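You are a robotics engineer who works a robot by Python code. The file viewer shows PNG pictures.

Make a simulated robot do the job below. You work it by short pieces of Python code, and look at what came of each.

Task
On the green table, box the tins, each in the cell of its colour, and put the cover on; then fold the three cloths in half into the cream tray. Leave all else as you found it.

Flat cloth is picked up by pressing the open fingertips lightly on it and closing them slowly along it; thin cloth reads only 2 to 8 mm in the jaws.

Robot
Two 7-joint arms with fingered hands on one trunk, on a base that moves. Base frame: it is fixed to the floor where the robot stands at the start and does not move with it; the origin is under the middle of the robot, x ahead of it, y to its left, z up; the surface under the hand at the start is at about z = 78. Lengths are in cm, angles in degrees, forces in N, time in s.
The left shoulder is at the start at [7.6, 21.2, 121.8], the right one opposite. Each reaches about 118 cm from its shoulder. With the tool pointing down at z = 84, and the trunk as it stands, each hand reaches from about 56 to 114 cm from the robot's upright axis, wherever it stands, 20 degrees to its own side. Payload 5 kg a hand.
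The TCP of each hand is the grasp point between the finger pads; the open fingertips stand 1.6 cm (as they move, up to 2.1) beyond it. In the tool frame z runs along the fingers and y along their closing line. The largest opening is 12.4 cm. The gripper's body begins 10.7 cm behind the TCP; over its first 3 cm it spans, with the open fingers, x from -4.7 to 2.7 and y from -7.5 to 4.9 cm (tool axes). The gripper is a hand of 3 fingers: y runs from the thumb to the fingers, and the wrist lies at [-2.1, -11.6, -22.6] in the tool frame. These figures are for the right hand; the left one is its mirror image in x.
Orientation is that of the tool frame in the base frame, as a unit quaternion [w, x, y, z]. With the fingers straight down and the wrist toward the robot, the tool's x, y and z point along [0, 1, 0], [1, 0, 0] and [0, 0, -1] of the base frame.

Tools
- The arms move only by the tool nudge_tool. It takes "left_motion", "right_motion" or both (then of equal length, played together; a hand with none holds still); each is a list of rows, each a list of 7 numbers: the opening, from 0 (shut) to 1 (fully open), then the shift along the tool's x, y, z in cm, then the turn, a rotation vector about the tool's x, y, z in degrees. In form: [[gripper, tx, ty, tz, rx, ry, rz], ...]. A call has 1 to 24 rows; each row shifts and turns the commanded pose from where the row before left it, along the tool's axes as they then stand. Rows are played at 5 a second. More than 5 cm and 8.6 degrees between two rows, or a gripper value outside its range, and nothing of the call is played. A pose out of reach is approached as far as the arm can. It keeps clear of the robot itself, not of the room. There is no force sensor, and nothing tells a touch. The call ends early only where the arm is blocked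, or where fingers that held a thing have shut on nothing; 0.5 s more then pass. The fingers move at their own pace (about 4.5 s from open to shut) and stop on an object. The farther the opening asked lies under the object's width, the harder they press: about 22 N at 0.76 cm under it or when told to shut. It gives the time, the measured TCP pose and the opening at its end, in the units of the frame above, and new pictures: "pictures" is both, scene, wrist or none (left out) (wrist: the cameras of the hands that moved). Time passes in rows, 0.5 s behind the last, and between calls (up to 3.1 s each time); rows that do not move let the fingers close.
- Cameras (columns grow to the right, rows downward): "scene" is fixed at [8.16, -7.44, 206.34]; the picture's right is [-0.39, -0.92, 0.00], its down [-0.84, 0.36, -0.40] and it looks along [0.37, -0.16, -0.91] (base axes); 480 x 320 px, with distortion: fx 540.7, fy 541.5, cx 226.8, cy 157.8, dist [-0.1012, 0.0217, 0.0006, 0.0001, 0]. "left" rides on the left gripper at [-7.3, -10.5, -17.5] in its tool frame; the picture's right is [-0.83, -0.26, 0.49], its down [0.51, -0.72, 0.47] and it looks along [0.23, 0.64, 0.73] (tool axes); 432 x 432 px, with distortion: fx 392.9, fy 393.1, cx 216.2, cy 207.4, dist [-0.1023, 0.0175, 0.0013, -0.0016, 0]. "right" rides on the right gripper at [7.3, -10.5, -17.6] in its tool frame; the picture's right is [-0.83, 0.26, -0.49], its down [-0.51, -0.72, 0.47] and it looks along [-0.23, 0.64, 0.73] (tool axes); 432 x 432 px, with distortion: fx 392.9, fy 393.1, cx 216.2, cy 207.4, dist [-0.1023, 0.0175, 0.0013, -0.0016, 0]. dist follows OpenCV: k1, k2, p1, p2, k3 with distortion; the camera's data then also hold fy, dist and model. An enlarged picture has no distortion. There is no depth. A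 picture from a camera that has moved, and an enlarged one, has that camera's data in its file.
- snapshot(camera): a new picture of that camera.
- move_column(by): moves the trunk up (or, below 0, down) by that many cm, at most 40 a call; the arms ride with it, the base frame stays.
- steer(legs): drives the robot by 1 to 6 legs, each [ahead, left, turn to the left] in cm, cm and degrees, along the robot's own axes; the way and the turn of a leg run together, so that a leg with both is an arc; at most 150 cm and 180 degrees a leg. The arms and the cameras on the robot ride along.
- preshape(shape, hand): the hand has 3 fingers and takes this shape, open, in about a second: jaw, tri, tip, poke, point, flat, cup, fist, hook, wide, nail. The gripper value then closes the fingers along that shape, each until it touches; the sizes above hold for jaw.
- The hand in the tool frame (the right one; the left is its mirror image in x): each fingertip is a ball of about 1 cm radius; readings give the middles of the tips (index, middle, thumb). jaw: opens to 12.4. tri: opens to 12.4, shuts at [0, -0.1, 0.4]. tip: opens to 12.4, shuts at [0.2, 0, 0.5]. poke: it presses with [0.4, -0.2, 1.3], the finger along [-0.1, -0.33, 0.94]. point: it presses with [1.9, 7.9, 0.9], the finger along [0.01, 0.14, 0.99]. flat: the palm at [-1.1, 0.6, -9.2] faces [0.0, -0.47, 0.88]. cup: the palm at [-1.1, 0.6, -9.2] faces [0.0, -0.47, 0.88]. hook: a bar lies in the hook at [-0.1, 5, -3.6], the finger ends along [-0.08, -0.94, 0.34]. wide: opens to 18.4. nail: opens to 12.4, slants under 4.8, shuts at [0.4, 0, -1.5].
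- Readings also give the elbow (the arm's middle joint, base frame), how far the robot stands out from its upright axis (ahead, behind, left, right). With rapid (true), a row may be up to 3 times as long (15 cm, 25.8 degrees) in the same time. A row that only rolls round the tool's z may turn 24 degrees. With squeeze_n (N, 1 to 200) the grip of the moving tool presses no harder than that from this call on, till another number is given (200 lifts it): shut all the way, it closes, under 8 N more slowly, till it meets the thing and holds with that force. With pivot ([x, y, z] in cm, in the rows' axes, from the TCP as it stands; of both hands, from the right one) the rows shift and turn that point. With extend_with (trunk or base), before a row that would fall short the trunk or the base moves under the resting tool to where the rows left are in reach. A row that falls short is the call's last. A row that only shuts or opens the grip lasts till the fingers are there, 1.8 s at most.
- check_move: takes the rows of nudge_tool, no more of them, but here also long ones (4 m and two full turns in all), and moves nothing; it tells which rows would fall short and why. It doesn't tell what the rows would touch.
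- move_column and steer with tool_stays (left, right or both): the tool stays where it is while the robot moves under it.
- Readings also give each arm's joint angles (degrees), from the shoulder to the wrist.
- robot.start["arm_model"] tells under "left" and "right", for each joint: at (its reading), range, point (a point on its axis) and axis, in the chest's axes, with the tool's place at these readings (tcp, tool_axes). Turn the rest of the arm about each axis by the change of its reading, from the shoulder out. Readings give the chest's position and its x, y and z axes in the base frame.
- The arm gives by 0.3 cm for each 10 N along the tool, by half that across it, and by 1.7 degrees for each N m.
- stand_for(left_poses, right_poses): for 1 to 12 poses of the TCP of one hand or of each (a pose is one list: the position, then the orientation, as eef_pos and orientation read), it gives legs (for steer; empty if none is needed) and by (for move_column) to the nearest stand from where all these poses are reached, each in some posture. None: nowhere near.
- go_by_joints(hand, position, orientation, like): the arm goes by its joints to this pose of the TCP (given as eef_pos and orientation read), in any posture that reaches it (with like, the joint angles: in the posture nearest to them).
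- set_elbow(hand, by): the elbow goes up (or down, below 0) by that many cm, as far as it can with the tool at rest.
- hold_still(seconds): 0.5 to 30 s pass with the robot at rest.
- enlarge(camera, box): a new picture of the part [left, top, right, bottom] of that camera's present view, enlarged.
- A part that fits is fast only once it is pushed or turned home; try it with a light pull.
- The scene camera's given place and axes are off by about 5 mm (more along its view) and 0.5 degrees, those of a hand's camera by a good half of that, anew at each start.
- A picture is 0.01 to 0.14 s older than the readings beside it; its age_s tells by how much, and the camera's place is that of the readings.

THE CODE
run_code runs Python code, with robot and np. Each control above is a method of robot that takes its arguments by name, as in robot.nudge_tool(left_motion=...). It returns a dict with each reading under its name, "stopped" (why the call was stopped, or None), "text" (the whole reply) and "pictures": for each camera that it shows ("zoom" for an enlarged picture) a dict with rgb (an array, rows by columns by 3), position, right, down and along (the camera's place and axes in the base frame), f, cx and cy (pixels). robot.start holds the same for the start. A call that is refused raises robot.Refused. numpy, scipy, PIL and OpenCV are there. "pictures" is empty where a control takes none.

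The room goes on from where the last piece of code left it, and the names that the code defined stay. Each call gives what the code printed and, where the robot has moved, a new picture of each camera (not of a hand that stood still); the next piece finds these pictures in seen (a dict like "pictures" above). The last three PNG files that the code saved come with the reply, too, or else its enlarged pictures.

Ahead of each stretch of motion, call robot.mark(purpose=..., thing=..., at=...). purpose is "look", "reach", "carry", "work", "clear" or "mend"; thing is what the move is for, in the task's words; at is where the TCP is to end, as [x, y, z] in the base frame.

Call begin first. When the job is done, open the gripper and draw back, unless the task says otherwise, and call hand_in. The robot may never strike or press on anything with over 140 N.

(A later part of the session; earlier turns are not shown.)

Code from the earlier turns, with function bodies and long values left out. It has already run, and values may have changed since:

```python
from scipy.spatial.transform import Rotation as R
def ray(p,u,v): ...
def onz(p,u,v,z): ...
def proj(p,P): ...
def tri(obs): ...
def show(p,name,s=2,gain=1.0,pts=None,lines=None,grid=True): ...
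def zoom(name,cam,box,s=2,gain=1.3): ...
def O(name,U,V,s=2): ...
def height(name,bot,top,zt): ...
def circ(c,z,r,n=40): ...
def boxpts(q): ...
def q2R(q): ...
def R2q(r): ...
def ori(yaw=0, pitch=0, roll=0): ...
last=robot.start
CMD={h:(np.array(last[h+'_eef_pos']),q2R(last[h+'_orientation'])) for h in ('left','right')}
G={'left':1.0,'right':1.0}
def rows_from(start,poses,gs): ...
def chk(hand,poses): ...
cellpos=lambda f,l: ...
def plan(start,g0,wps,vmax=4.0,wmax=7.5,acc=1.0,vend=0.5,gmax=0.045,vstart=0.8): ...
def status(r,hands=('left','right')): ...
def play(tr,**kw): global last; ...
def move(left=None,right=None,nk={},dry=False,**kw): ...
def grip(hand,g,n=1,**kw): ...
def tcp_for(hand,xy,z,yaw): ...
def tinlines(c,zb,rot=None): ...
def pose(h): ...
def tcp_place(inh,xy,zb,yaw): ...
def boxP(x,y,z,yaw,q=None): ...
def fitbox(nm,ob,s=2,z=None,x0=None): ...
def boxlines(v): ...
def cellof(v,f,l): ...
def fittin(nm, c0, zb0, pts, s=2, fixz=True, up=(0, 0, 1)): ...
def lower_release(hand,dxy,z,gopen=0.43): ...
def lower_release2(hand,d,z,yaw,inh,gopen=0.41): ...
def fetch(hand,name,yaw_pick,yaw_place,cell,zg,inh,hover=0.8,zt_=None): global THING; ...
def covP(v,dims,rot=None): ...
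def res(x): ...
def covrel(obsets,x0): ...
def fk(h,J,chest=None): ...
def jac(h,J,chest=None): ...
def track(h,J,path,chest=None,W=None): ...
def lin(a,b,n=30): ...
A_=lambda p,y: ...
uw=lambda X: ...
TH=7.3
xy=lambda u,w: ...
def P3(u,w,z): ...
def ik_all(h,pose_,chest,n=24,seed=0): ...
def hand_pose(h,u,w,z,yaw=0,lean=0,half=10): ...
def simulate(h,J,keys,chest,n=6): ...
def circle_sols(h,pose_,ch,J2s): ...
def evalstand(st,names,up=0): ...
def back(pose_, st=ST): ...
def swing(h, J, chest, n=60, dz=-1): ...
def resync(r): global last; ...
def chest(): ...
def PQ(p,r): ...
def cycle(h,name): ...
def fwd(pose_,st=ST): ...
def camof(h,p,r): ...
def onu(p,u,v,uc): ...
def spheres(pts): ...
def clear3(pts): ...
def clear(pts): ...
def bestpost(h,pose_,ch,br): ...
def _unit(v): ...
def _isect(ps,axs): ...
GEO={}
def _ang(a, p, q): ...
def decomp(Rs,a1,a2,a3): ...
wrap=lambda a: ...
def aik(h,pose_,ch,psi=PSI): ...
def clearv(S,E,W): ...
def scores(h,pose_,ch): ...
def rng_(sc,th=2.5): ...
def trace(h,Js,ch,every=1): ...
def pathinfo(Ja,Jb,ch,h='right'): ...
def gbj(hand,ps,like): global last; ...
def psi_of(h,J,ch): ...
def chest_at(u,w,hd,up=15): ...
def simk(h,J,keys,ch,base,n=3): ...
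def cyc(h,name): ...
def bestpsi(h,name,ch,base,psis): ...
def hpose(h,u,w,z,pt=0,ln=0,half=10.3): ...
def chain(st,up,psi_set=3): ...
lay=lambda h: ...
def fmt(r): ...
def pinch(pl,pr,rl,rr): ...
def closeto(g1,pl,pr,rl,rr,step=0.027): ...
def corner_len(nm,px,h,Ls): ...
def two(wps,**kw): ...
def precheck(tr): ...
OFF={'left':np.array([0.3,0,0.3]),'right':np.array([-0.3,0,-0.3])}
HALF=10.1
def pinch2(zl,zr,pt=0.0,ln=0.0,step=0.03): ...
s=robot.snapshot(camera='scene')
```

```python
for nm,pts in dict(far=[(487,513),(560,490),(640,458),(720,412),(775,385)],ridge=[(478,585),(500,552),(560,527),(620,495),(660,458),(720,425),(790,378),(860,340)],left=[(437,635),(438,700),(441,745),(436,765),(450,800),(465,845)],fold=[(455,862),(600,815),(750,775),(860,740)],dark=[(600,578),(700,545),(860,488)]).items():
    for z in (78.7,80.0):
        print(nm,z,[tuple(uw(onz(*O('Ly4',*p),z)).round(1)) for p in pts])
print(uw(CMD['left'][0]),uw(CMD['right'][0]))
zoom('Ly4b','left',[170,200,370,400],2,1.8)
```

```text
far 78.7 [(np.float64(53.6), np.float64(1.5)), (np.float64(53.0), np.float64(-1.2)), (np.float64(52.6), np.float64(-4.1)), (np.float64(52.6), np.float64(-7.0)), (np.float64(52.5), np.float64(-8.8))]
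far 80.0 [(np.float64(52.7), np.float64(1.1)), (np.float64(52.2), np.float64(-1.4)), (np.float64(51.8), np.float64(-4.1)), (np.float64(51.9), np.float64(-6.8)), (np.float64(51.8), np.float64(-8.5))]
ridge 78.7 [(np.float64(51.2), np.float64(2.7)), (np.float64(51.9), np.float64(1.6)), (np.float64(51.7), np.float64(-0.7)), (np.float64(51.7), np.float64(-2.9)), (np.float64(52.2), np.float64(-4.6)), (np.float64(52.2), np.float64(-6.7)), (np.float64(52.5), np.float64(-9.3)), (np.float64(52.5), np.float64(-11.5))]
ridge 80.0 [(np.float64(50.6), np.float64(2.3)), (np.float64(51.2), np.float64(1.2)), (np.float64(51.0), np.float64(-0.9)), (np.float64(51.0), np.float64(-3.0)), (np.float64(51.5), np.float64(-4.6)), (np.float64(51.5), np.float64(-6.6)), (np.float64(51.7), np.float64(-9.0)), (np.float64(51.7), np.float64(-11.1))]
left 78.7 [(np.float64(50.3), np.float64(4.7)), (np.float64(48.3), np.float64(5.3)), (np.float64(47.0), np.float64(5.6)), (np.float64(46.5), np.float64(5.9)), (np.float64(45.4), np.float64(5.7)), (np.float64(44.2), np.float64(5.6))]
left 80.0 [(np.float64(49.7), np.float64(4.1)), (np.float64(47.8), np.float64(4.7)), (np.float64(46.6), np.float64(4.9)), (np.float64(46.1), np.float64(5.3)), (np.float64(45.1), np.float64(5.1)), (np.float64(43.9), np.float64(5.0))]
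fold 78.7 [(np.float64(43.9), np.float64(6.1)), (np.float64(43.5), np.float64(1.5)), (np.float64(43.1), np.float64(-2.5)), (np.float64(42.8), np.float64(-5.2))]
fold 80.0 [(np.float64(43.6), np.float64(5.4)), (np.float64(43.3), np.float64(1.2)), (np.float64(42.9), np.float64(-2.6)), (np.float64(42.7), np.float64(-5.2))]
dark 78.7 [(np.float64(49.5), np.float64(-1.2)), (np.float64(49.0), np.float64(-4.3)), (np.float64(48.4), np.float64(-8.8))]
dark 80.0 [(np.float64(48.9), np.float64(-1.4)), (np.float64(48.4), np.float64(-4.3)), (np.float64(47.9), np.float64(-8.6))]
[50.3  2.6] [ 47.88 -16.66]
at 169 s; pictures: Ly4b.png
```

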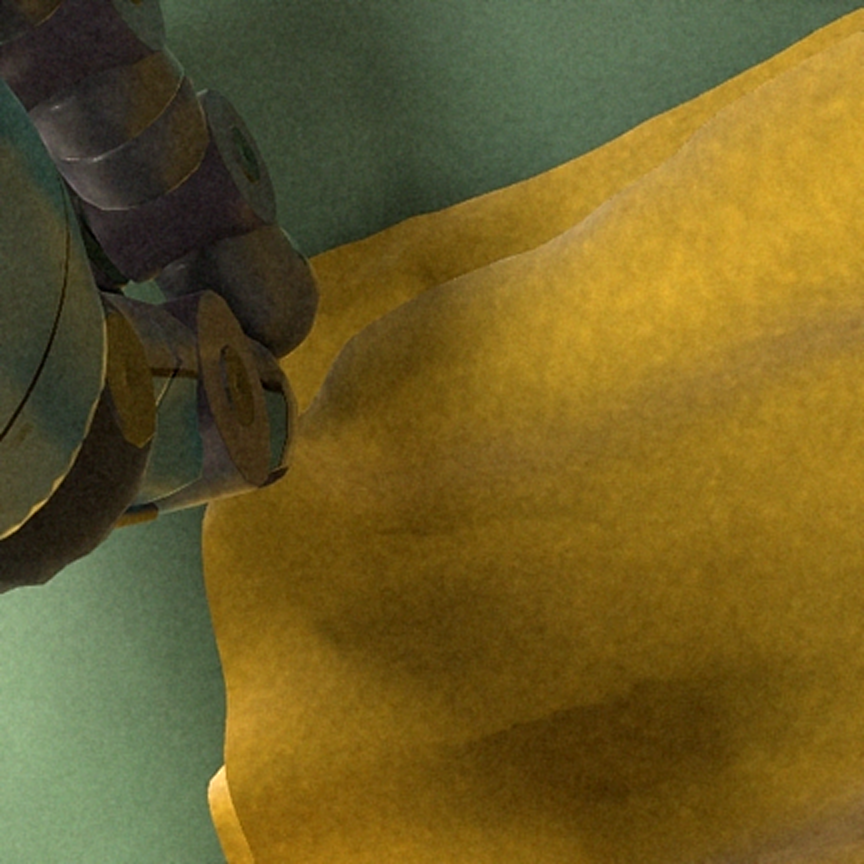

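```python
robot.mark(purpose='mend',thing='yellow cloth',at=[float(x) for x in P3(50.6,2.4,79.85)])
rr=ori(TH,-1.5,0)
ps=[(P3(50.4,2.55,82.6),ori(TH,-0.3,0)),(P3(50.5,2.5,82.3),ori(TH,-0.6,0)),(P3(50.55,2.45,82.0),ori(TH,-0.9,0)),(P3(50.6,2.4,81.7),ori(TH,-1.2,0)),(P3(50.6,2.4,81.4),rr),(P3(50.6,2.4,81.1),rr),(P3(50.6,2.4,80.8),rr),(P3(50.6,2.4,80.5),rr),(P3(50.6,2.4,80.15),rr),(P3(50.6,2.4,79.85),rr)]
gs=[0.05,0.1,0.15,0.2,0.25,0.3,0.35,0.35,0.35,0.35]
r=play({'left':(ps,gs)})
print(r['left_fingertips'])
zoom('Ly5','left',[170,200,370,400],2,1.8)
```

```text
t 170.9 stopped: None
left [49.9   8.84 79.97] err [0.02 0.03 0.12] [-0.14 -0.13  0.08] gap 4.44 tips [[-0.86, 3.1, 0.42], [1.62, 3.07, 0.5], [0.03, -3.29, 0.27]] elbow [11.19, 43.19, 94.39] J [22.8, 19.7, -47.7, 110.2, -4.4, -86.1, 57.1]
[[-0.86, 3.1, 0.42], [1.62, 3.07, 0.5], [0.03, -3.29, 0.27]]
at 171 s; pictures: scene, left, Ly5.png
```

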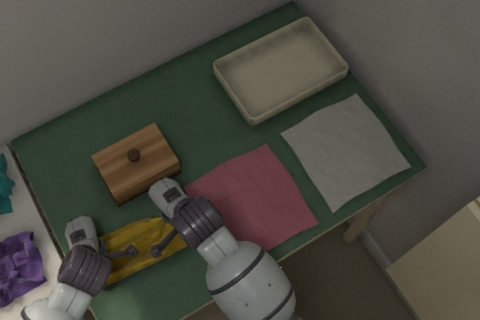

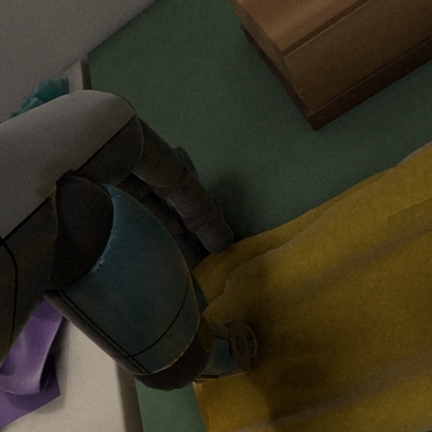

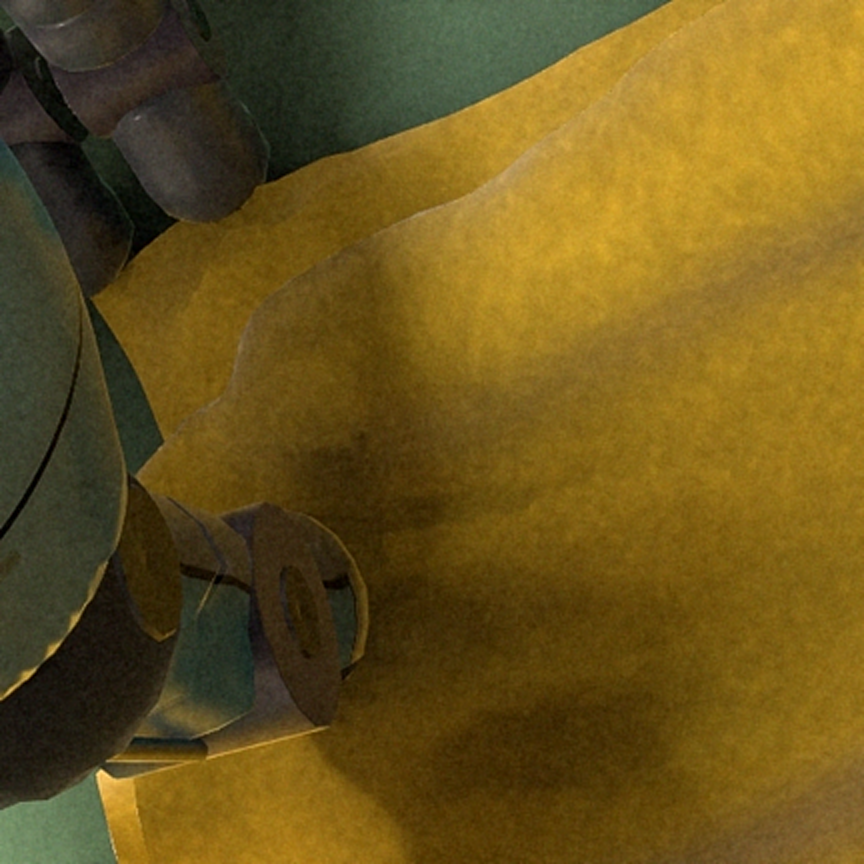

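```python
def pinch1(h,z,rr,k=1.0,step=0.03):
    g0=G[h];gs=list(np.arange(g0-step,0.105,-step))+[0.0,0.0]
    sh=[6.2*(g0-g) for g in gs[:-2]];tot=6.2*g0-0.15;sh+=[sh[-1]+(tot-sh[-1])*0.7,tot]
    u,w=uw(CMD[h][0])
    return play({h:([(P3(u+k*s,w,z),rr) for s in sh],gs)},squeeze_n=20)
robot.mark(purpose='mend',thing='yellow cloth',at=[float(x) for x in P3(52.0,2.4,79.85)])
r=pinch1('left',79.85,rr,k=0.65)
zoom('Ly6','left',[170,200,370,400],2,1.8)
```

```text
t 173.4 stopped: None
left [51.13  8.99 79.91] err [-0.06  0.01  0.06] [0.01 0.04 0.08] gap 1.07 tips [[-0.89, 1.19, 0.44], [1.47, 1.15, 0.27], [-0.19, -0.81, 0.18]] elbow [11.91, 42.91, 94.5] J [23.7, 19.4, -47.1, 108.7, -3.7, -85.5, 56.4]
at 173 s; pictures: scene, left, Ly6.png
```

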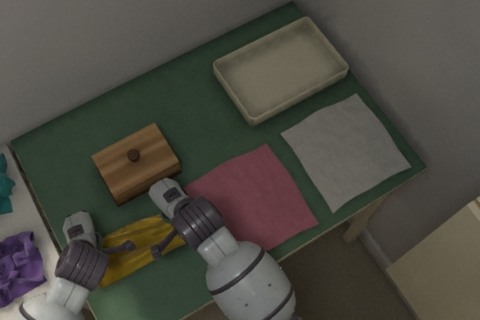

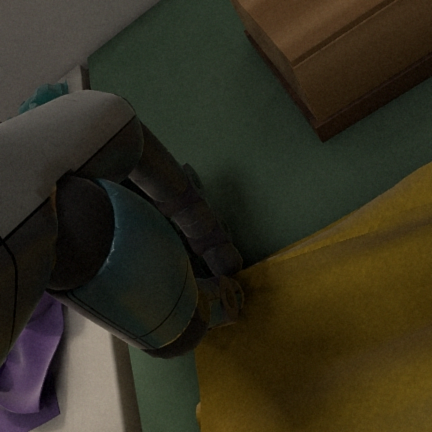

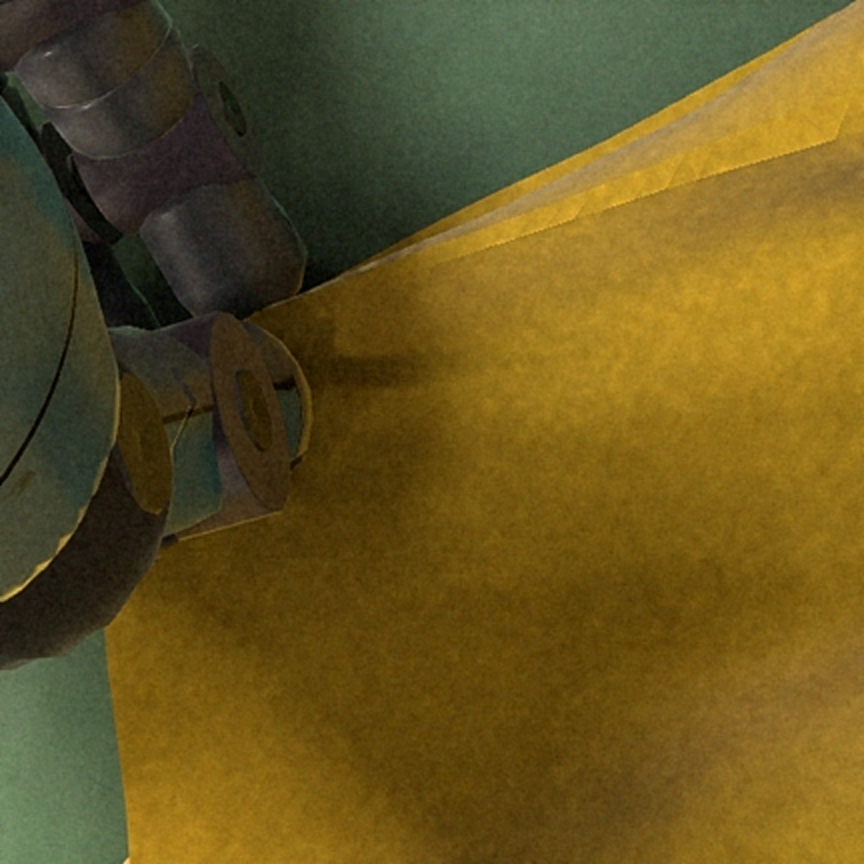

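```python
def hp(h,u,w,z,pt=0,ln=0,yaw=0,half=HALF):
    s=1 if h=='left' else -1;a=np.radians(yaw)
    return (P3(u-s*half*np.sin(a)+OFF[h][0],w+s*(half-0.45)*np.cos(a),z+OFF[h][2]),ori(TH+yaw,pt,ln))
ch0=chest();b0=(-2.9,8.5,-7.1)
keysA=lambda h:[CMD[h],hp(h,50,-8,92,5),hp(h,52,-12,106,12),hp(h,55,-25,107,12,-3)]
JA={}
for h in ('left','right'):
    s=simk(h,last[h+'_joint angles'],keysA(h),ch0,b0);JA[h]=s['J']
    print(h,'err %.2f'%s['err'],s['lim'].round(),s['c'].round(1),'psi',psi_of(h,s['J'],ch0).round(),s['J'].round())
pR=keysA('right')[-1]
for ps in (10,0,-10,-20):
    Jb=aik('right',pR,ch0,np.array([float(ps)]))[0]['B'][0]
    print(ps,Jb.round(),pathinfo(JA['right'],Jb,ch0))
def carried(pose_,b_from,b_to):
    Rf=R.from_euler('z',TH+b_from[2],degrees=True);Rt=R.from_euler('z',TH+b_to[2],degrees=True)
    return (Rt.apply(Rf.inv().apply(pose_[0]-P3(b_from[0],b_from[1],0)))+P3(b_to[0],b_to[1],0),Rt*Rf.inv()*pose_[1])
slay=lambda h,ln=-5:[hp(h,74,-62,106,14,ln),hp(h,76.5,-62,100,14,ln),hp(h,62.5,-62,88,5,ln),hp(h,74,-62,81.5,8,ln),hp(h,72,-62,92,8,ln)]
for st in [(0.5,-4.5,-16),(0.5,0,-20),(0.5,4,-25),(0.5,8.5,-25),(0.5,8.5,-35),(0.5,-8,-10),(0.5,-4.5,-8)]:
    ch=chest_at(*st)
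    for ps in (None,0,-20):
        J=JA['right'] if ps is None else aik('right',pR,ch0,np.array([float(ps)]))[0]['B'][0]
        s=simk('right',J,[carried(pR,b0,st)]+slay('right'),ch,st)
        print(st,ps,'R err %.2f'%s['err'],s['lim'].round(),s['c'].round(1),'j4',s['j4'].round(),'start',uw(carried(pR,b0,st)[0]).round())
    s=simk('left',JA['left'],[carried(keysA('left')[-1],b0,st)]+slay('left'),ch,st)
    print('   L err %.2f'%s['err'],s['lim'].round(),s['c'].round(1),'j4',s['j4'].round())
```

```text
left err 0.00 [ 90.  22.  95.  18. 152.   6. 116.] [65.5 44.9  9.5] psi 28.0 [  44.   -1.  -52.  110.  -12. -105.   55.]
right err 0.00 [ 71.  41. 137.  13. 134.  25. 161.] [37.1  8.4 16.6] psi 26.0 [ 20.  29.   7. 122.  30. -85.   3.]
10 [ 23.  15.  15. 122.  23. -92. -11.] (array([37.09,  8.39, 14.84]), np.float64(0.371369892831589), np.float64(0.0), np.float64(94.64981406300083))
0 [ 25.   7.  20. 122.  19. -95. -19.] (array([37.09,  8.39, 12.36]), np.float64(1.0115147922614736), np.float64(0.0), np.float64(94.08265212362039))
-10 [ 29.  -1.  25. 122.  13. -97. -28.] (array([37.09,  8.39, 10.86]), np.float64(2.0333977308580833), np.float64(0.0), np.float64(94.3839968377859))
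-20 [ 33.  -8.  31. 122.   8. -99. -37.] (array([37.09,  8.39, 10.64]), np.float64(3.5087034684610416), np.float64(0.0), np.float64(94.74522526560514))
(0.5, -4.5, -16) None R err 0.01 [ 95.  46. 141.  36. 122.  36. 135.] [ 5.7 -8.7 18.1] j4 47.0 start [ 51. -56.]
(0.5, -4.5, -16) 0 R err 0.01 [ 99.  33. 128.  36. 137.  26. 125.] [ 5.7  0.6 13. ] j4 47.0 start [ 51. -56.]
(0.5, -4.5, -16) -20 R err 0.01 [105.  19. 114.  36. 148.  22. 117.] [ 5.7  8.7 12.3] j4 47.0 start [ 51. -56.]
   L err 0.02 [108.   2.  97.  29. 148.  16.  97.] [29.2 29.9 16.9] j4 31.0
(0.5, 0, -20) None R err 0.01 [ 97.  42. 138.  26. 117.  37. 122.] [ 5.7 -5.1 18.5] j4 28.0 start [ 47. -55.]
(0.5, 0, -20) 0 R err 0.01 [100.  33. 129.  26. 133.  27. 116.] [ 5.7  2.7 14.3] j4 28.0 start [ 47. -55.]
(0.5, 0, -20) -20 R err 0.01 [106.  19. 117.  26. 146.  23. 111.] [ 5.7  9.6 13.1] j4 28.0 start [ 47. -55.]
   L err 171.20 [1. 1. 1. 1. 1. 1. 1.] [29.2 30.2 17.2] j4 3.0
(0.5, 4, -25) None R err 194.86 [1. 1. 1. 1. 1. 1. 1.] [ 5.7 -1.6 20.9] j4 3.0 start [ 42. -55.]
(0.5, 4, -25) 0 R err 194.86 [1. 1. 1. 1. 1. 1. 1.] [ 3.3  4.6 16. ] j4 3.0 start [ 42. -55.]
(0.5, 4, -25) -20 R err 145.85 [ 1.  1.  1.  1.  1.  1. 79.] [-21.   -1.2  14.1] j4 3.0 start [ 42. -55.]
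   L err 127.31 [ 1.  1. 34.  1. 52.  1.  1.] [29.2 30.3 17.4] j4 3.0
(0.5, 8.5, -25) None R err 108.97 [ 1. 21.  1.  1. 65.  1.  1.] [ 5.7 -2.8 14.9] j4 3.0 start [ 42. -50.]
(0.5, 8.5, -25) 0 R err 199.26 [1. 1. 1. 1. 1. 1. 1.] [ 5.7  9.5 16.3] j4 3.0 start [ 42. -50.]
(0.5, 8.5, -25) -20 R err 164.85 [  1.   3.  63.   1.  12.  24. 108.] [ 5.7  0.9 14.4] j4 16.0 start [ 42. -50.]
   L err 128.96 [24.  1.  1.  1.  1.  1.  1.] [30.4 32.  12.7] j4 3.0
(0.5, 8.5, -35) None R err 197.39 [1. 1. 1. 1. 1. 1. 1.] [-14.4  -1.6  13.9] j4 3.0 start [ 31. -57.]
(0.5, 8.5, -35) 0 R err 198.67 [1. 1. 1. 1. 1. 1. 1.] [ 9.6  4.4 19.4] j4 3.0 start [ 31. -57.]
(0.5, 8.5, -35) -20 R err 198.67 [1. 1. 1. 1. 1. 1. 1.] [-8.2  7.3 16.1] j4 3.0 start [ 31. -57.]
   L err 4.91 [ 72.   5. 101.   1. 140.   1.  89.] [28.4 26.5 17.2] j4 18.0
(0.5, -8, -10) None R err 0.01 [ 90.  49. 141.  34. 125.  35. 143.] [ 5.7 -9.  16.9] j4 59.0 start [ 56. -54.]
(0.5, -8, -10) 0 R err 0.00 [ 95.  33. 124.  34. 138.  25. 130.] [ 5.7 -1.  11.4] j4 59.0 start [ 56. -54.]
(0.5, -8, -10) -20 R err 0.01 [101.  19. 110.  34. 149.  21. 120.] [ 5.7  8.2 11.2] j4 59.0 start [ 56. -54.]
   L err 0.02 [110.   1.  94.  34. 149.  16. 100.] [29.2 29.4 16.8] j4 36.0
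(0.5, -4.5, -8) None R err 0.01 [ 90.  52. 139.  35. 122.  36. 139.] [ 5.7 -9.  17.3] j4 55.0 start [ 57. -49.]
(0.5, -4.5, -8) 0 R err 0.01 [ 95.  34. 120.  35. 136.  25. 127.] [ 5.7  0.7 11.2] j4 55.0 start [ 57. -49.]
(0.5, -4.5, -8) -20 R err 0.01 [102.  21. 107.  35. 147.  21. 117.] [ 5.7  9.5 11.6] j4 55.0 start [ 57. -49.]
   L err 14.66 [105.   1.  86.  18. 151.  17.  94.] [29.2 29.9 15.5] j4 20.0
at 173 s; pictures: none, as the robot has not moved
```

```python
HALF=9.63
tr=two([(49.5,-7.2,86,dict(pt=2,rad=3)),(49,-7.5,98,dict(pt=9,rad=5)),(51,-11,106,dict(pt=14,rad=5)),(54,-25,107,dict(pt=14,ln=-3))],vmax=2.6,acc=0.5,dry=True)
precheck(tr)
c=robot.check_move(**{h+'_motion':rows_from(CMD[h],tr[h][0],tr[h][1]) for h in tr}) if len(tr['left'][0])<=24 else None
print(c and c['text'])
```

```text
rows 19
left err 0.01 clear [65.4 44.   9.6] lim [ 90.  23.  94.  16. 149.   7. 116.] end psi 28 elbow [29. 23.] 100.0
right err 0.02 clear [37.1  8.4 15.7] lim [ 71.  40. 137.  11. 134.  28. 160.] end psi 27 elbow [  3. -37.] 98.0
every row is in reach
left fingertips at the last pose, as now bent (base frame): [[57.2, -9.1, 107.2], [56.8, -6.7, 107.2], [55.1, -8.6, 107.0]]
right fingertips at the last pose, as now bent (base frame): [[58.7, -26.5, 106.5], [58.9, -28.9, 106.7], [57.0, -27.5, 106.4]]
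at 173 s; pictures: scene
```

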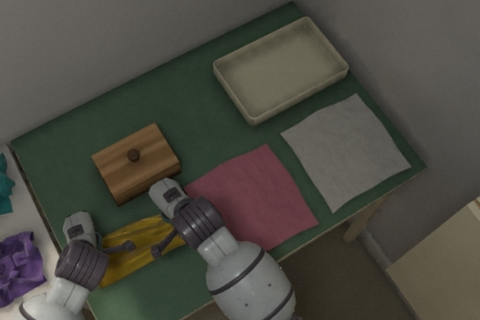

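```python
robot.mark(purpose='carry',thing='yellow cloth',at=[float(x) for x in tr['right'][0][-1][0]])
r=play(tr)
zoom('Sy7','scene',[60,90,300,290],2)
zoom('Ly7','left',[0,0,432,432],2,1.6)
zoom('Ry7','right',[0,0,432,432],2,1.6)
```

```text
t 177.7 stopped: None
left [ 55.85  -8.3  107.23] err [ 0.04  0.05 -0.07] [0.37 0.13 0.06] gap 0.38 tips [[-0.77, 1.2, 0.47], [1.46, 0.48, 0.28], [-0.03, -0.51, 0.09]] elbow [26.1, 26.42, 100.4] J [42.8, -0.3, -53.0, 111.9, -14.8, -105.3, 54.8]
right [ 57.72 -27.61 106.69] err [ 0.06 -0.08 -0.01] [ 0.01 -0.15 -0.22] gap 0.67 tips [[0.92, 1.15, 0.35], [-1.47, 1.01, 0.3], [0.11, -0.68, 0.17]] elbow [7.58, -36.2, 97.49] J [17.6, 28.7, 8.0, 123.8, 30.2, -82.6, 3.0]
at 178 s; pictures: scene, right, left, Sy7.png, Ly7.png, Ry7.png
```

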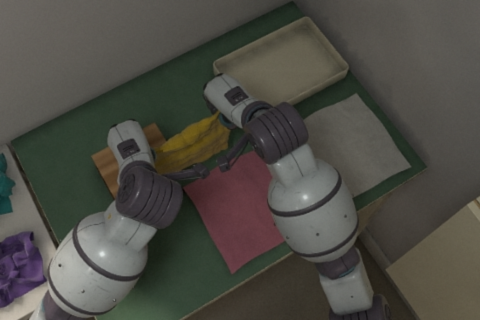

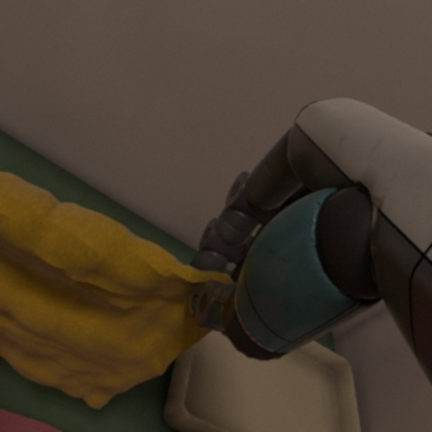

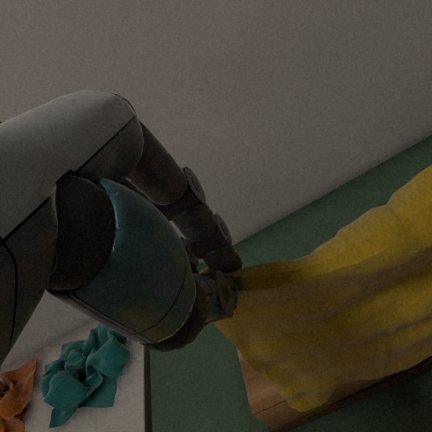

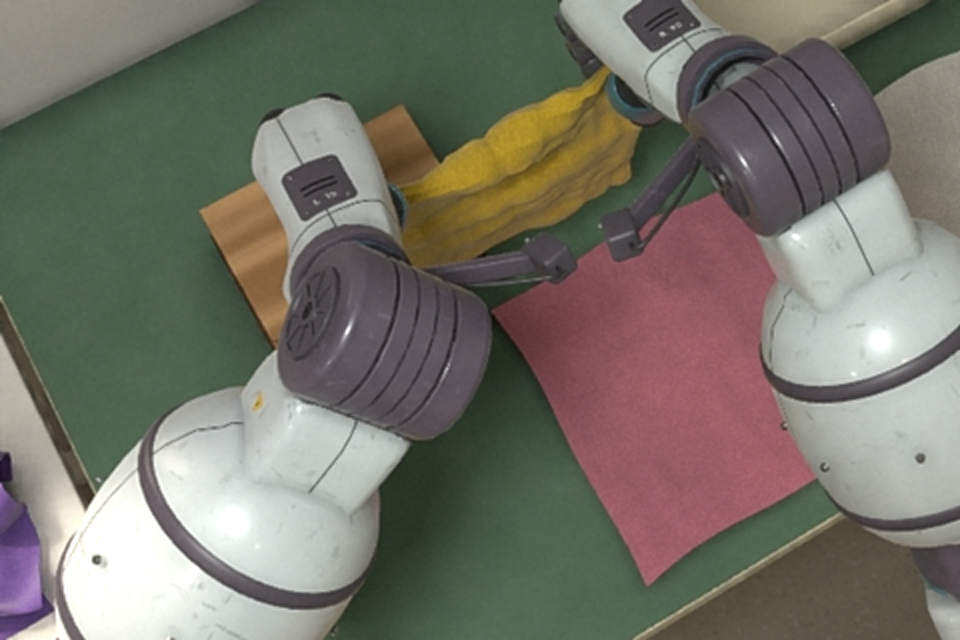

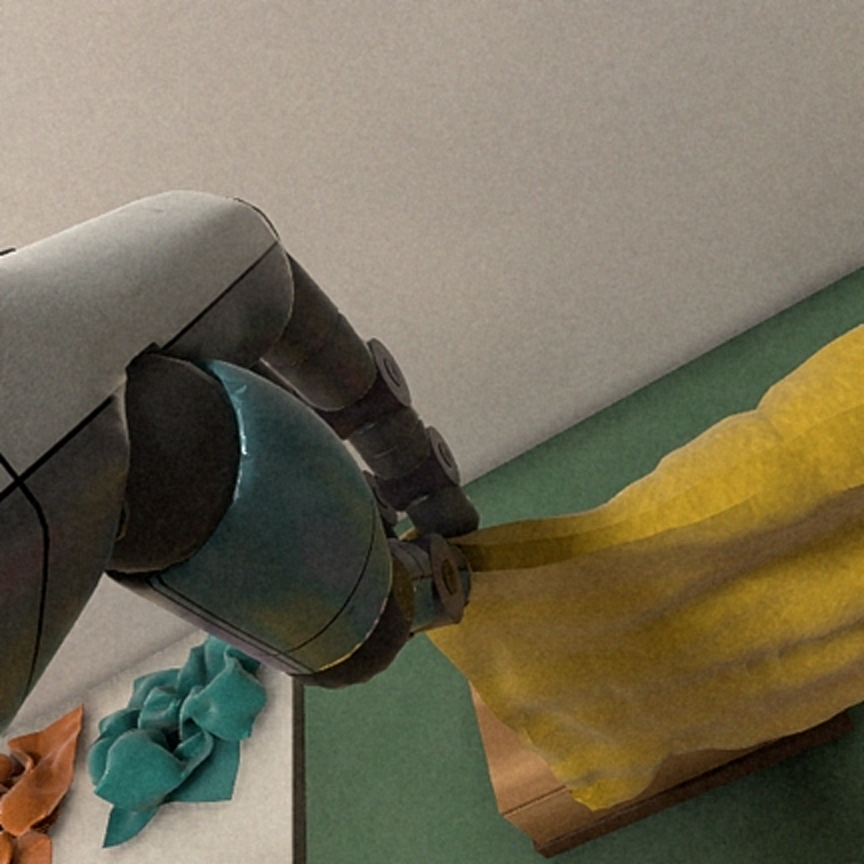

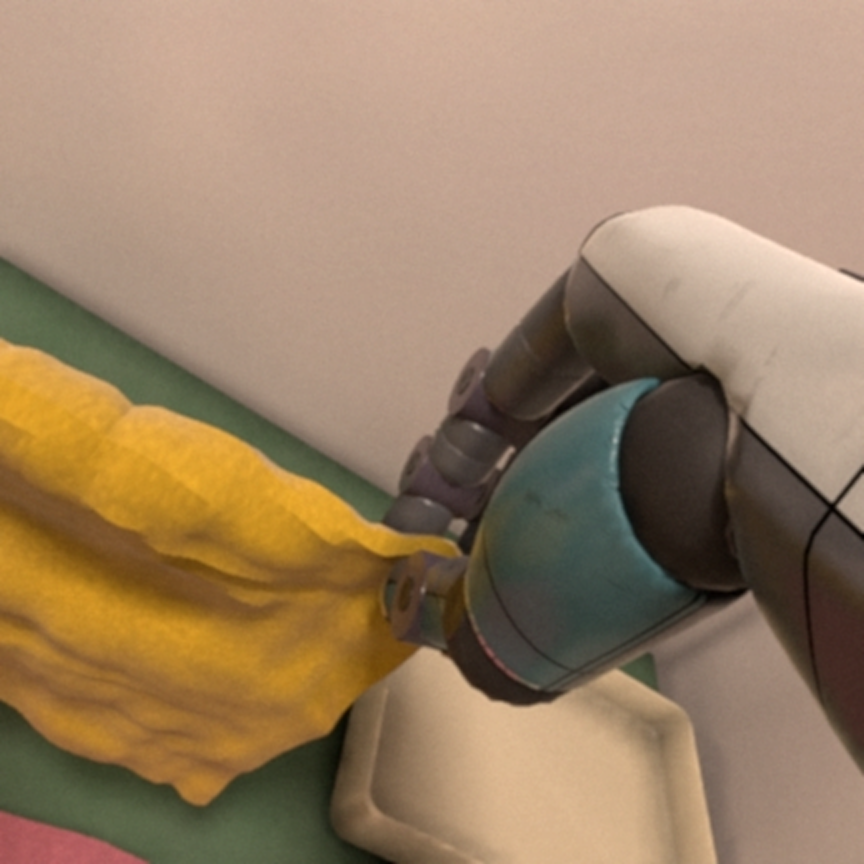

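```python
zoom('Ly7b','left',[150,220,330,400],2,1.9)
zoom('Sy7b','scene',[135,95,255,185],2)
X,e=tri([O('Ry7',203,805),O('Sy7',630,178)]);print('BR',uw(X),X[2],e)
zoom('Ry7b','right',[110,220,290,400],2,1.6)
```

```text
BR [ 59.72 -39.54] 75.13032912390717 [0.8222936780586162, 0.822293678058606]
at 178 s; pictures: Ly7b.png, Sy7b.png, Ry7b.png
```

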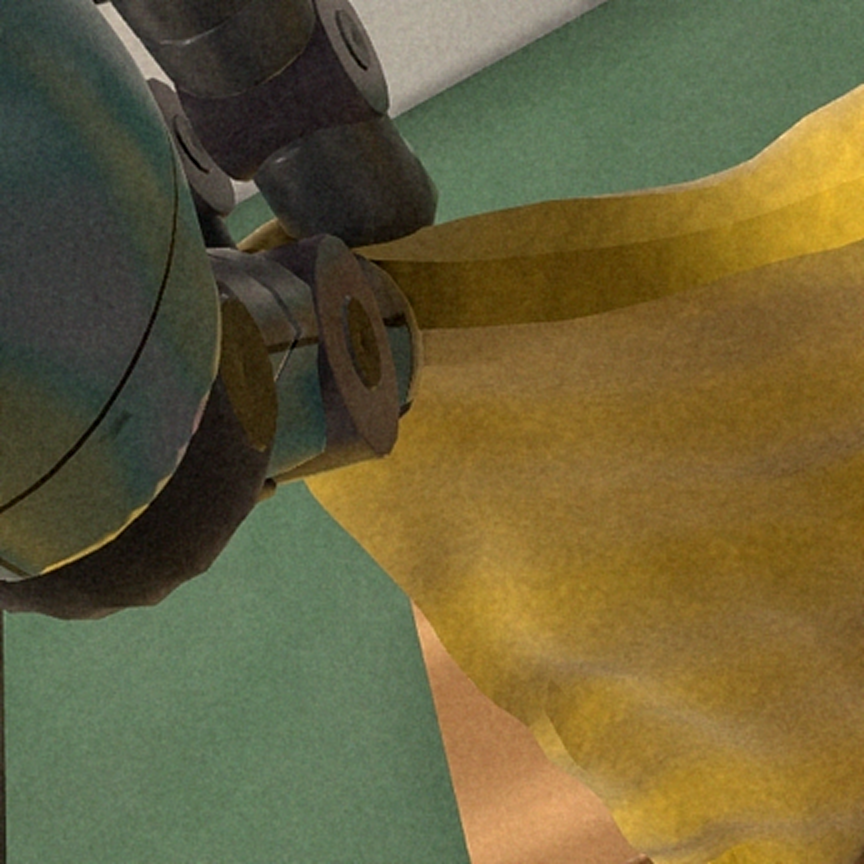

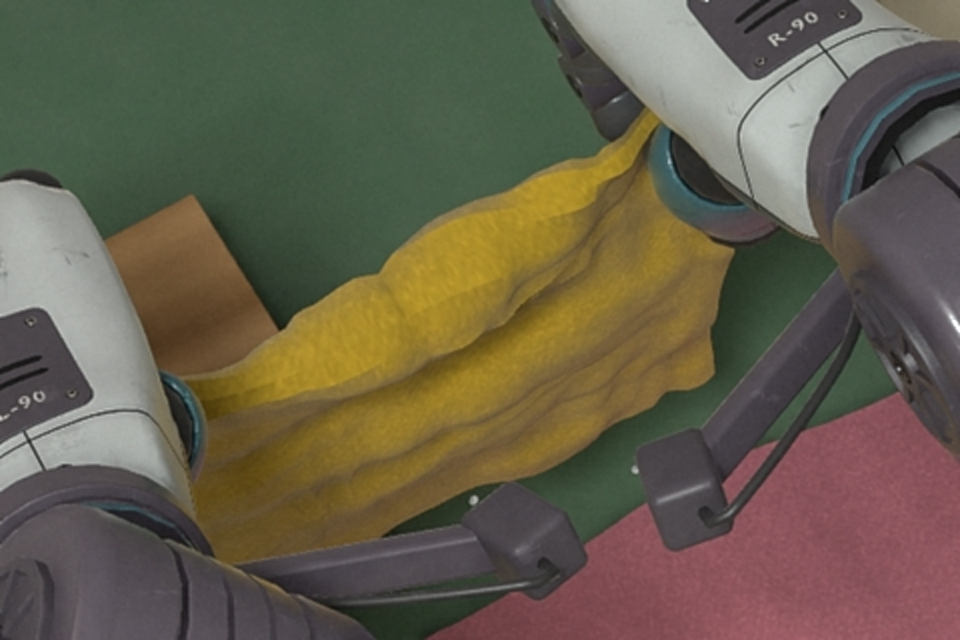

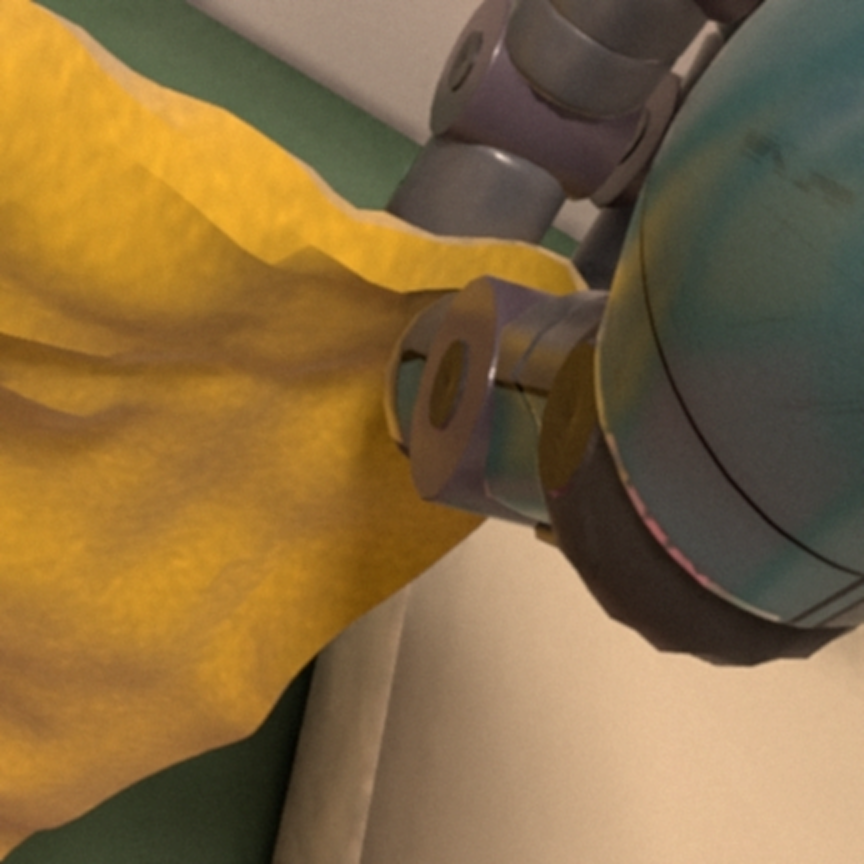

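```python
ch0=chest();pR=pose('right') if False else CMD['right']
J0=np.array(last['right_joint angles'])
def devs(Ja,Jb,h='right'):
    F=np.array([fk(h,Ja+(Jb-Ja)*t,ch0)[2] for t in (0,.5,1)]);d=F[1]-(F[0]+F[2])/2
    return np.r_[uw(d),d[2]].round(2)
Jp=lambda ps,h='right':aik(h,CMD[h],ch0,np.array([float(ps)]))[0]['B'][0]
print(J0,Jp(psi_of('right',J0,ch0)).round(1))
for a,b in [(27,-18),(27,4),(4,-18),(0,-15)]: print(a,b,devs(Jp(a),Jp(b)))
st=(0.5,-4.5,-16);ch=chest_at(*st)
for ps in (28,45,60,80):
    J=Jp(ps,'left');E=aik('left',CMD['left'],ch0,np.array([float(ps)]))[1][0]
    s=simk('left',J,[carried(CMD['left'],b0,st)]+slay('left'),ch,st)
    print(ps,J.round(),'elbow z',E[2].round(),'L err %.2f'%s['err'],s['lim'].round(),'j4',s['j4'].round(),'J2',np.array([x[0][1] for x in s['o']]).round())
print(GEO['left']['lo'],GEO['left']['hi'])
for ps in (-10,-15,-20):
    s=simk('right',Jp(ps),[carried(CMD['right'],b0,st)]+slay('right'),ch,st);print(ps,s['c'].round(1),s['body'],Jp(ps).round())
print(aik('right',CMD['right'],ch0,np.array([27.,10,0,-10,-18]))[1].round(1))
```

```text
[ 17.6  28.7   8.  123.8  30.2 -82.6   3. ] [ 17.7  28.7   8.  123.8  30.4 -82.8   2.8]
27 -18 [ 0.96 -1.91  2.34]
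27 4 [ 0.3  -0.34  0.56]
4 -18 [ 0.2  -0.61  0.57]
0 -15 [ 0.09 -0.28  0.26]
28 [  43.   -0.  -53.  112.  -15. -105.   55.] elbow z 100.0 L err 0.02 [109.   2.  97.  29. 147.  16.  97.] j4 31.0 J2 [ -5. -10. -16. -16. -16. -16. -16. -16. -16. -17. -18. -21. -19. -18.
 -17.]
45 [  54.    7.  -64.  112.   -2. -107.   70.] elbow z 106.0 L err 0.02 [102.   5.  84.  29. 160.  15.  92.] j4 31.0 J2 [  2.  -4. -11. -11. -12. -12. -12. -11. -11. -12. -14. -18. -16. -14.
 -13.]
60 [  65.   11.  -74.  112.   10. -106.   83.] elbow z 114.0 L err 0.02 [ 96.   6.  72.  29. 154.  15.  85.] j4 31.0 J2 [  6.   0.  -8.  -8.  -9.  -9.  -9.  -8.  -8. -10. -12. -17. -14. -12.
 -10.]
80 [  82.   13.  -90.  112.   24. -101.  100.] elbow z 125.0 L err 0.02 [ 86.   7.  55.  29. 138.  20.  74.] j4 31.0 J2 [  9.   3.  -6.  -6.  -7.  -8.  -7.  -7.  -7.  -9. -11. -16. -13. -10.
  -9.]
[ -66.  -23. -147.    2. -164. -115. -172.] [170. 147. 147. 144. 164. 115. 172.]
-10 [ 5.7  4.5 11.7] 35.31496193118437 [ 27.  -1.  26. 124.  15. -96. -28.]
-15 [ 5.7  6.6 11.6] 34.40108151811364 [ 29.  -5.  29. 124.  12. -97. -33.]
-20 [ 5.7  8.6 11.9] 33.78599178548852 [ 31.  -9.  31. 124.  10. -98. -37.]
[[  7.6 -36.2  97.5]
 [ 10.8 -25.8  94. ]
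 [ 13.2 -19.5  93.4]
 [ 15.8 -13.3  94. ]
 [ 18.   -8.5  95.3]]
at 178 s; pictures: none, as the robot has not moved
```

```python
robot.mark(purpose='carry',thing='yellow cloth',at=[float(x) for x in CMD['right'][0]])
tgt=(CMD['right'][0]+P3(0,0.5,0),CMD['right'][1])
for ps in (4.,-17.):
    r=gbj('right',tgt,aik('right',tgt,chest(),np.array([ps]))[0]['B'][0])
    print(r['left_finger_gap'],r['left_fingertips'],psi_of('right',np.array(r['right_joint angles']),chest()))
```

```text
t 179.9 stopped: stopped (right hand): the arm was blocked; the commanded pose is now the measured one
right [ 58.59 -26.48 107.74] err [0. 0. 0.] [0. 0. 0.] gap 0.67 tips [[0.92, 1.15, 0.35], [-1.47, 1.01, 0.3], [0.11, -0.68, 0.17]] elbow [6.7, -46.41, 105.31] J [18.5, 44.9, -3.4, 123.9, 34.0, -73.1, 18.6]
0.38 [[-0.77, 1.2, 0.47], [1.46, 0.48, 0.28], [-0.03, -0.51, 0.09]] 46.15155942194773
t 180.8 stopped: stopped (right hand): the arm was blocked; the commanded pose is now the measured one
right [ 58.51 -26.   107.52] err [0. 0. 0.] [0. 0. 0.] gap 0.67 tips [[0.92, 1.15, 0.35], [-1.47, 1.01, 0.3], [0.11, -0.68, 0.17]] elbow [6.61, -46.61, 105.4] J [18.4, 45.3, -3.9, 123.8, 34.3, -72.7, 19.4]
0.38 [[-0.77, 1.2, 0.47], [1.46, 0.48, 0.28], [-0.03, -0.51, 0.09]] 46.845310412703576
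at 181 s; pictures: scene, right
```

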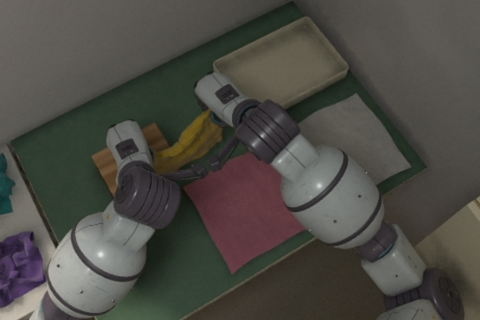

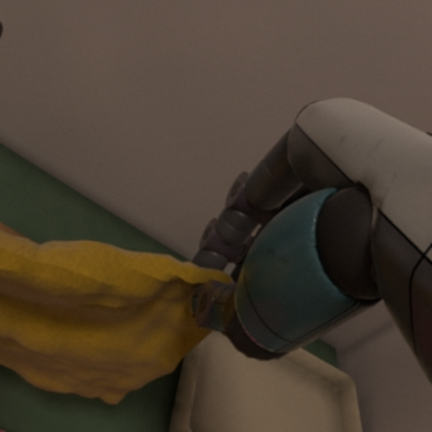

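```python
print(last['text'])
J=np.array(last['right_joint angles']);print(clear3(fk('right',J,chest())[0]),uw(np.array(last['right_elbow'])))
print(uw(CMD['left'][0]),uw(CMD['right'][0]),(CMD['right'][1]*CMD['left'][1].inv()).as_rotvec(degrees=True))
zoom('Sc1','scene',[330,190,480,320],2)
zoom('Sc2','scene',[150,110,270,200],2)
```

```text
t: 180.8
left_eef_pos: [55.85, -8.23, 107.33]
left_orientation: [0.1, 0.657, 0.743, 0.073]
left_finger_gap: 0.38
left_shape: jaw
left_fingertips: [[-0.77, 1.2, 0.47], [1.46, 0.48, 0.28], [-0.03, -0.51, 0.09]]
left_joint angles: [42.7, -0.4, -52.7, 112.0, -14.6, -105.1, 54.9]
left_elbow: [26.02, 26.38, 100.4]
right_eef_pos: [58.51, -26.0, 107.52]
right_orientation: [0.107, 0.654, 0.744, 0.081]
right_finger_gap: 0.67
right_shape: jaw
right_fingertips: [[0.92, 1.15, 0.35], [-1.47, 1.01, 0.3], [0.11, -0.68, 0.17]]
right_joint angles: [18.4, 45.3, -3.9, 123.8, 34.3, -72.7, 19.4]
right_elbow: [6.61, -46.61, 105.4]
trunk travel left (down, up): [-56.3, 0.1]
robot x, y, heading: [-4.0, 8.07, 0.2]
stands out: [68.0, 26.0, 29.0, 64.0]
chest position: [-5.75, 8.57, 138.11]
chest axes: [[0.9929, 0.001, -0.1186], [-0.0012, 1.0, -0.0016], [0.1186, 0.0017, 0.9929]]
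stopped (right hand): the arm was blocked; the commanded pose is now the measured one
(np.float64(27.065648597495965), np.float64(-1.6343514025040378), np.float64(28.429869929086173)) [  0.63 -47.07]
[ 54.3  -15.37] [ 54.73 -33.22] [-0.01 -1.12  0.45]
at 182 s; pictures: Sc1.png, Sc2.png
```

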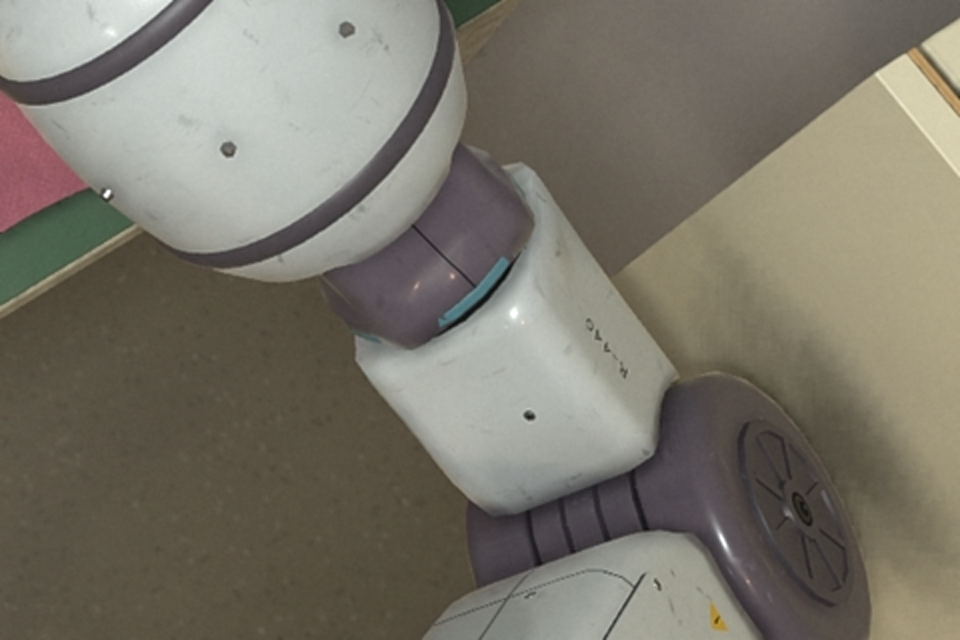

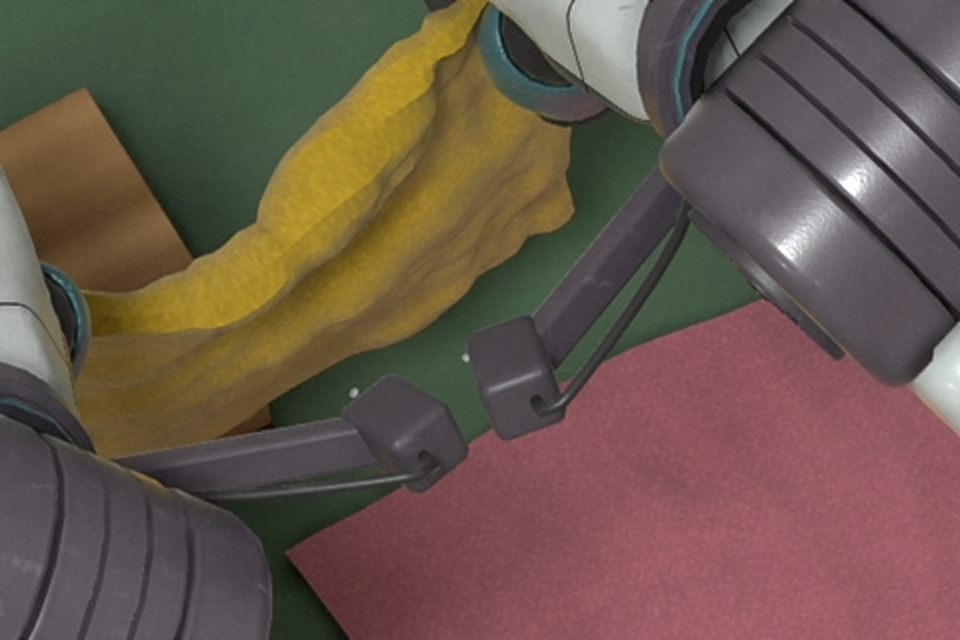

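```python
robot.mark(purpose='mend',thing='yellow cloth',at=[float(x) for x in CMD['right'][0]])
pl=P3(55.2,-14.4,107.9)
r=play({'left':([(CMD['left'][0]+(pl-CMD['left'][0])*t,CMD['left'][1]) for t in (.5,1)],[0,0])})
r=robot.set_elbow(hand='right',by=-12.5);print(r['text'])
last=r;CMD['right']=(np.array(r['right_eef_pos']),q2R(r['right_orientation']))
print(psi_of('right',np.array(r['right_joint angles']),chest()),clear3(fk('right',np.array(r['right_joint angles']),chest())[0]))
zoom('Sc3','scene',[330,190,480,320],2)
```

```text
t 183.1 stopped: None
left [ 56.69  -7.29 107.92] err [ 0.11 -0.02  0.02] [-0.12  0.09  0.08] gap 0.38 tips [[-0.77, 1.2, 0.47], [1.46, 0.48, 0.28], [-0.03, -0.51, 0.09]] elbow [26.41, 26.91, 100.59] J [43.1, 0.1, -51.5, 112.1, -13.8, -104.9, 54.1]
t: 185.3
left_eef_pos: [56.63, -7.43, 107.84]
left_orientation: [0.1, 0.657, 0.743, 0.073]
left_finger_gap: 0.38
left_shape: jaw
left_fingertips: [[-0.77, 1.2, 0.47], [1.46, 0.48, 0.28], [-0.03, -0.51, 0.09]]
left_joint angles: [43.1, 0.2, -51.5, 112.1, -13.8, -104.9, 54.1]
left_elbow: [26.29, 26.92, 100.6]
right_eef_pos: [58.57, -26.19, 107.48]
right_orientation: [0.108, 0.652, 0.746, 0.081]
right_finger_gap: 0.67
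right_shape: jaw
right_fingertips: [[0.92, 1.15, 0.35], [-1.47, 1.01, 0.3], [0.11, -0.68, 0.17]]
right_joint angles: [21.8, 14.1, 14.4, 123.8, 23.5, -89.2, -10.8]
right_elbow: [11.51, -25.3, 94.1]
trunk travel left (down, up): [-56.3, 0.1]
robot x, y, heading: [-4.0, 8.07, 0.2]
stands out: [68.0, 26.0, 29.0, 45.0]
chest position: [-5.76, 8.3, 138.12]
chest axes: [[0.9929, 0.0012, -0.1186], [-0.0012, 1.0, 0.0003], [0.1186, -0.0002, 0.9929]]
9.661434663773731 (np.float64(43.031023307029045), np.float64(18.680651785653414), np.float64(14.998324254738673))
at 185 s; pictures: scene, left, Sc3.png
```

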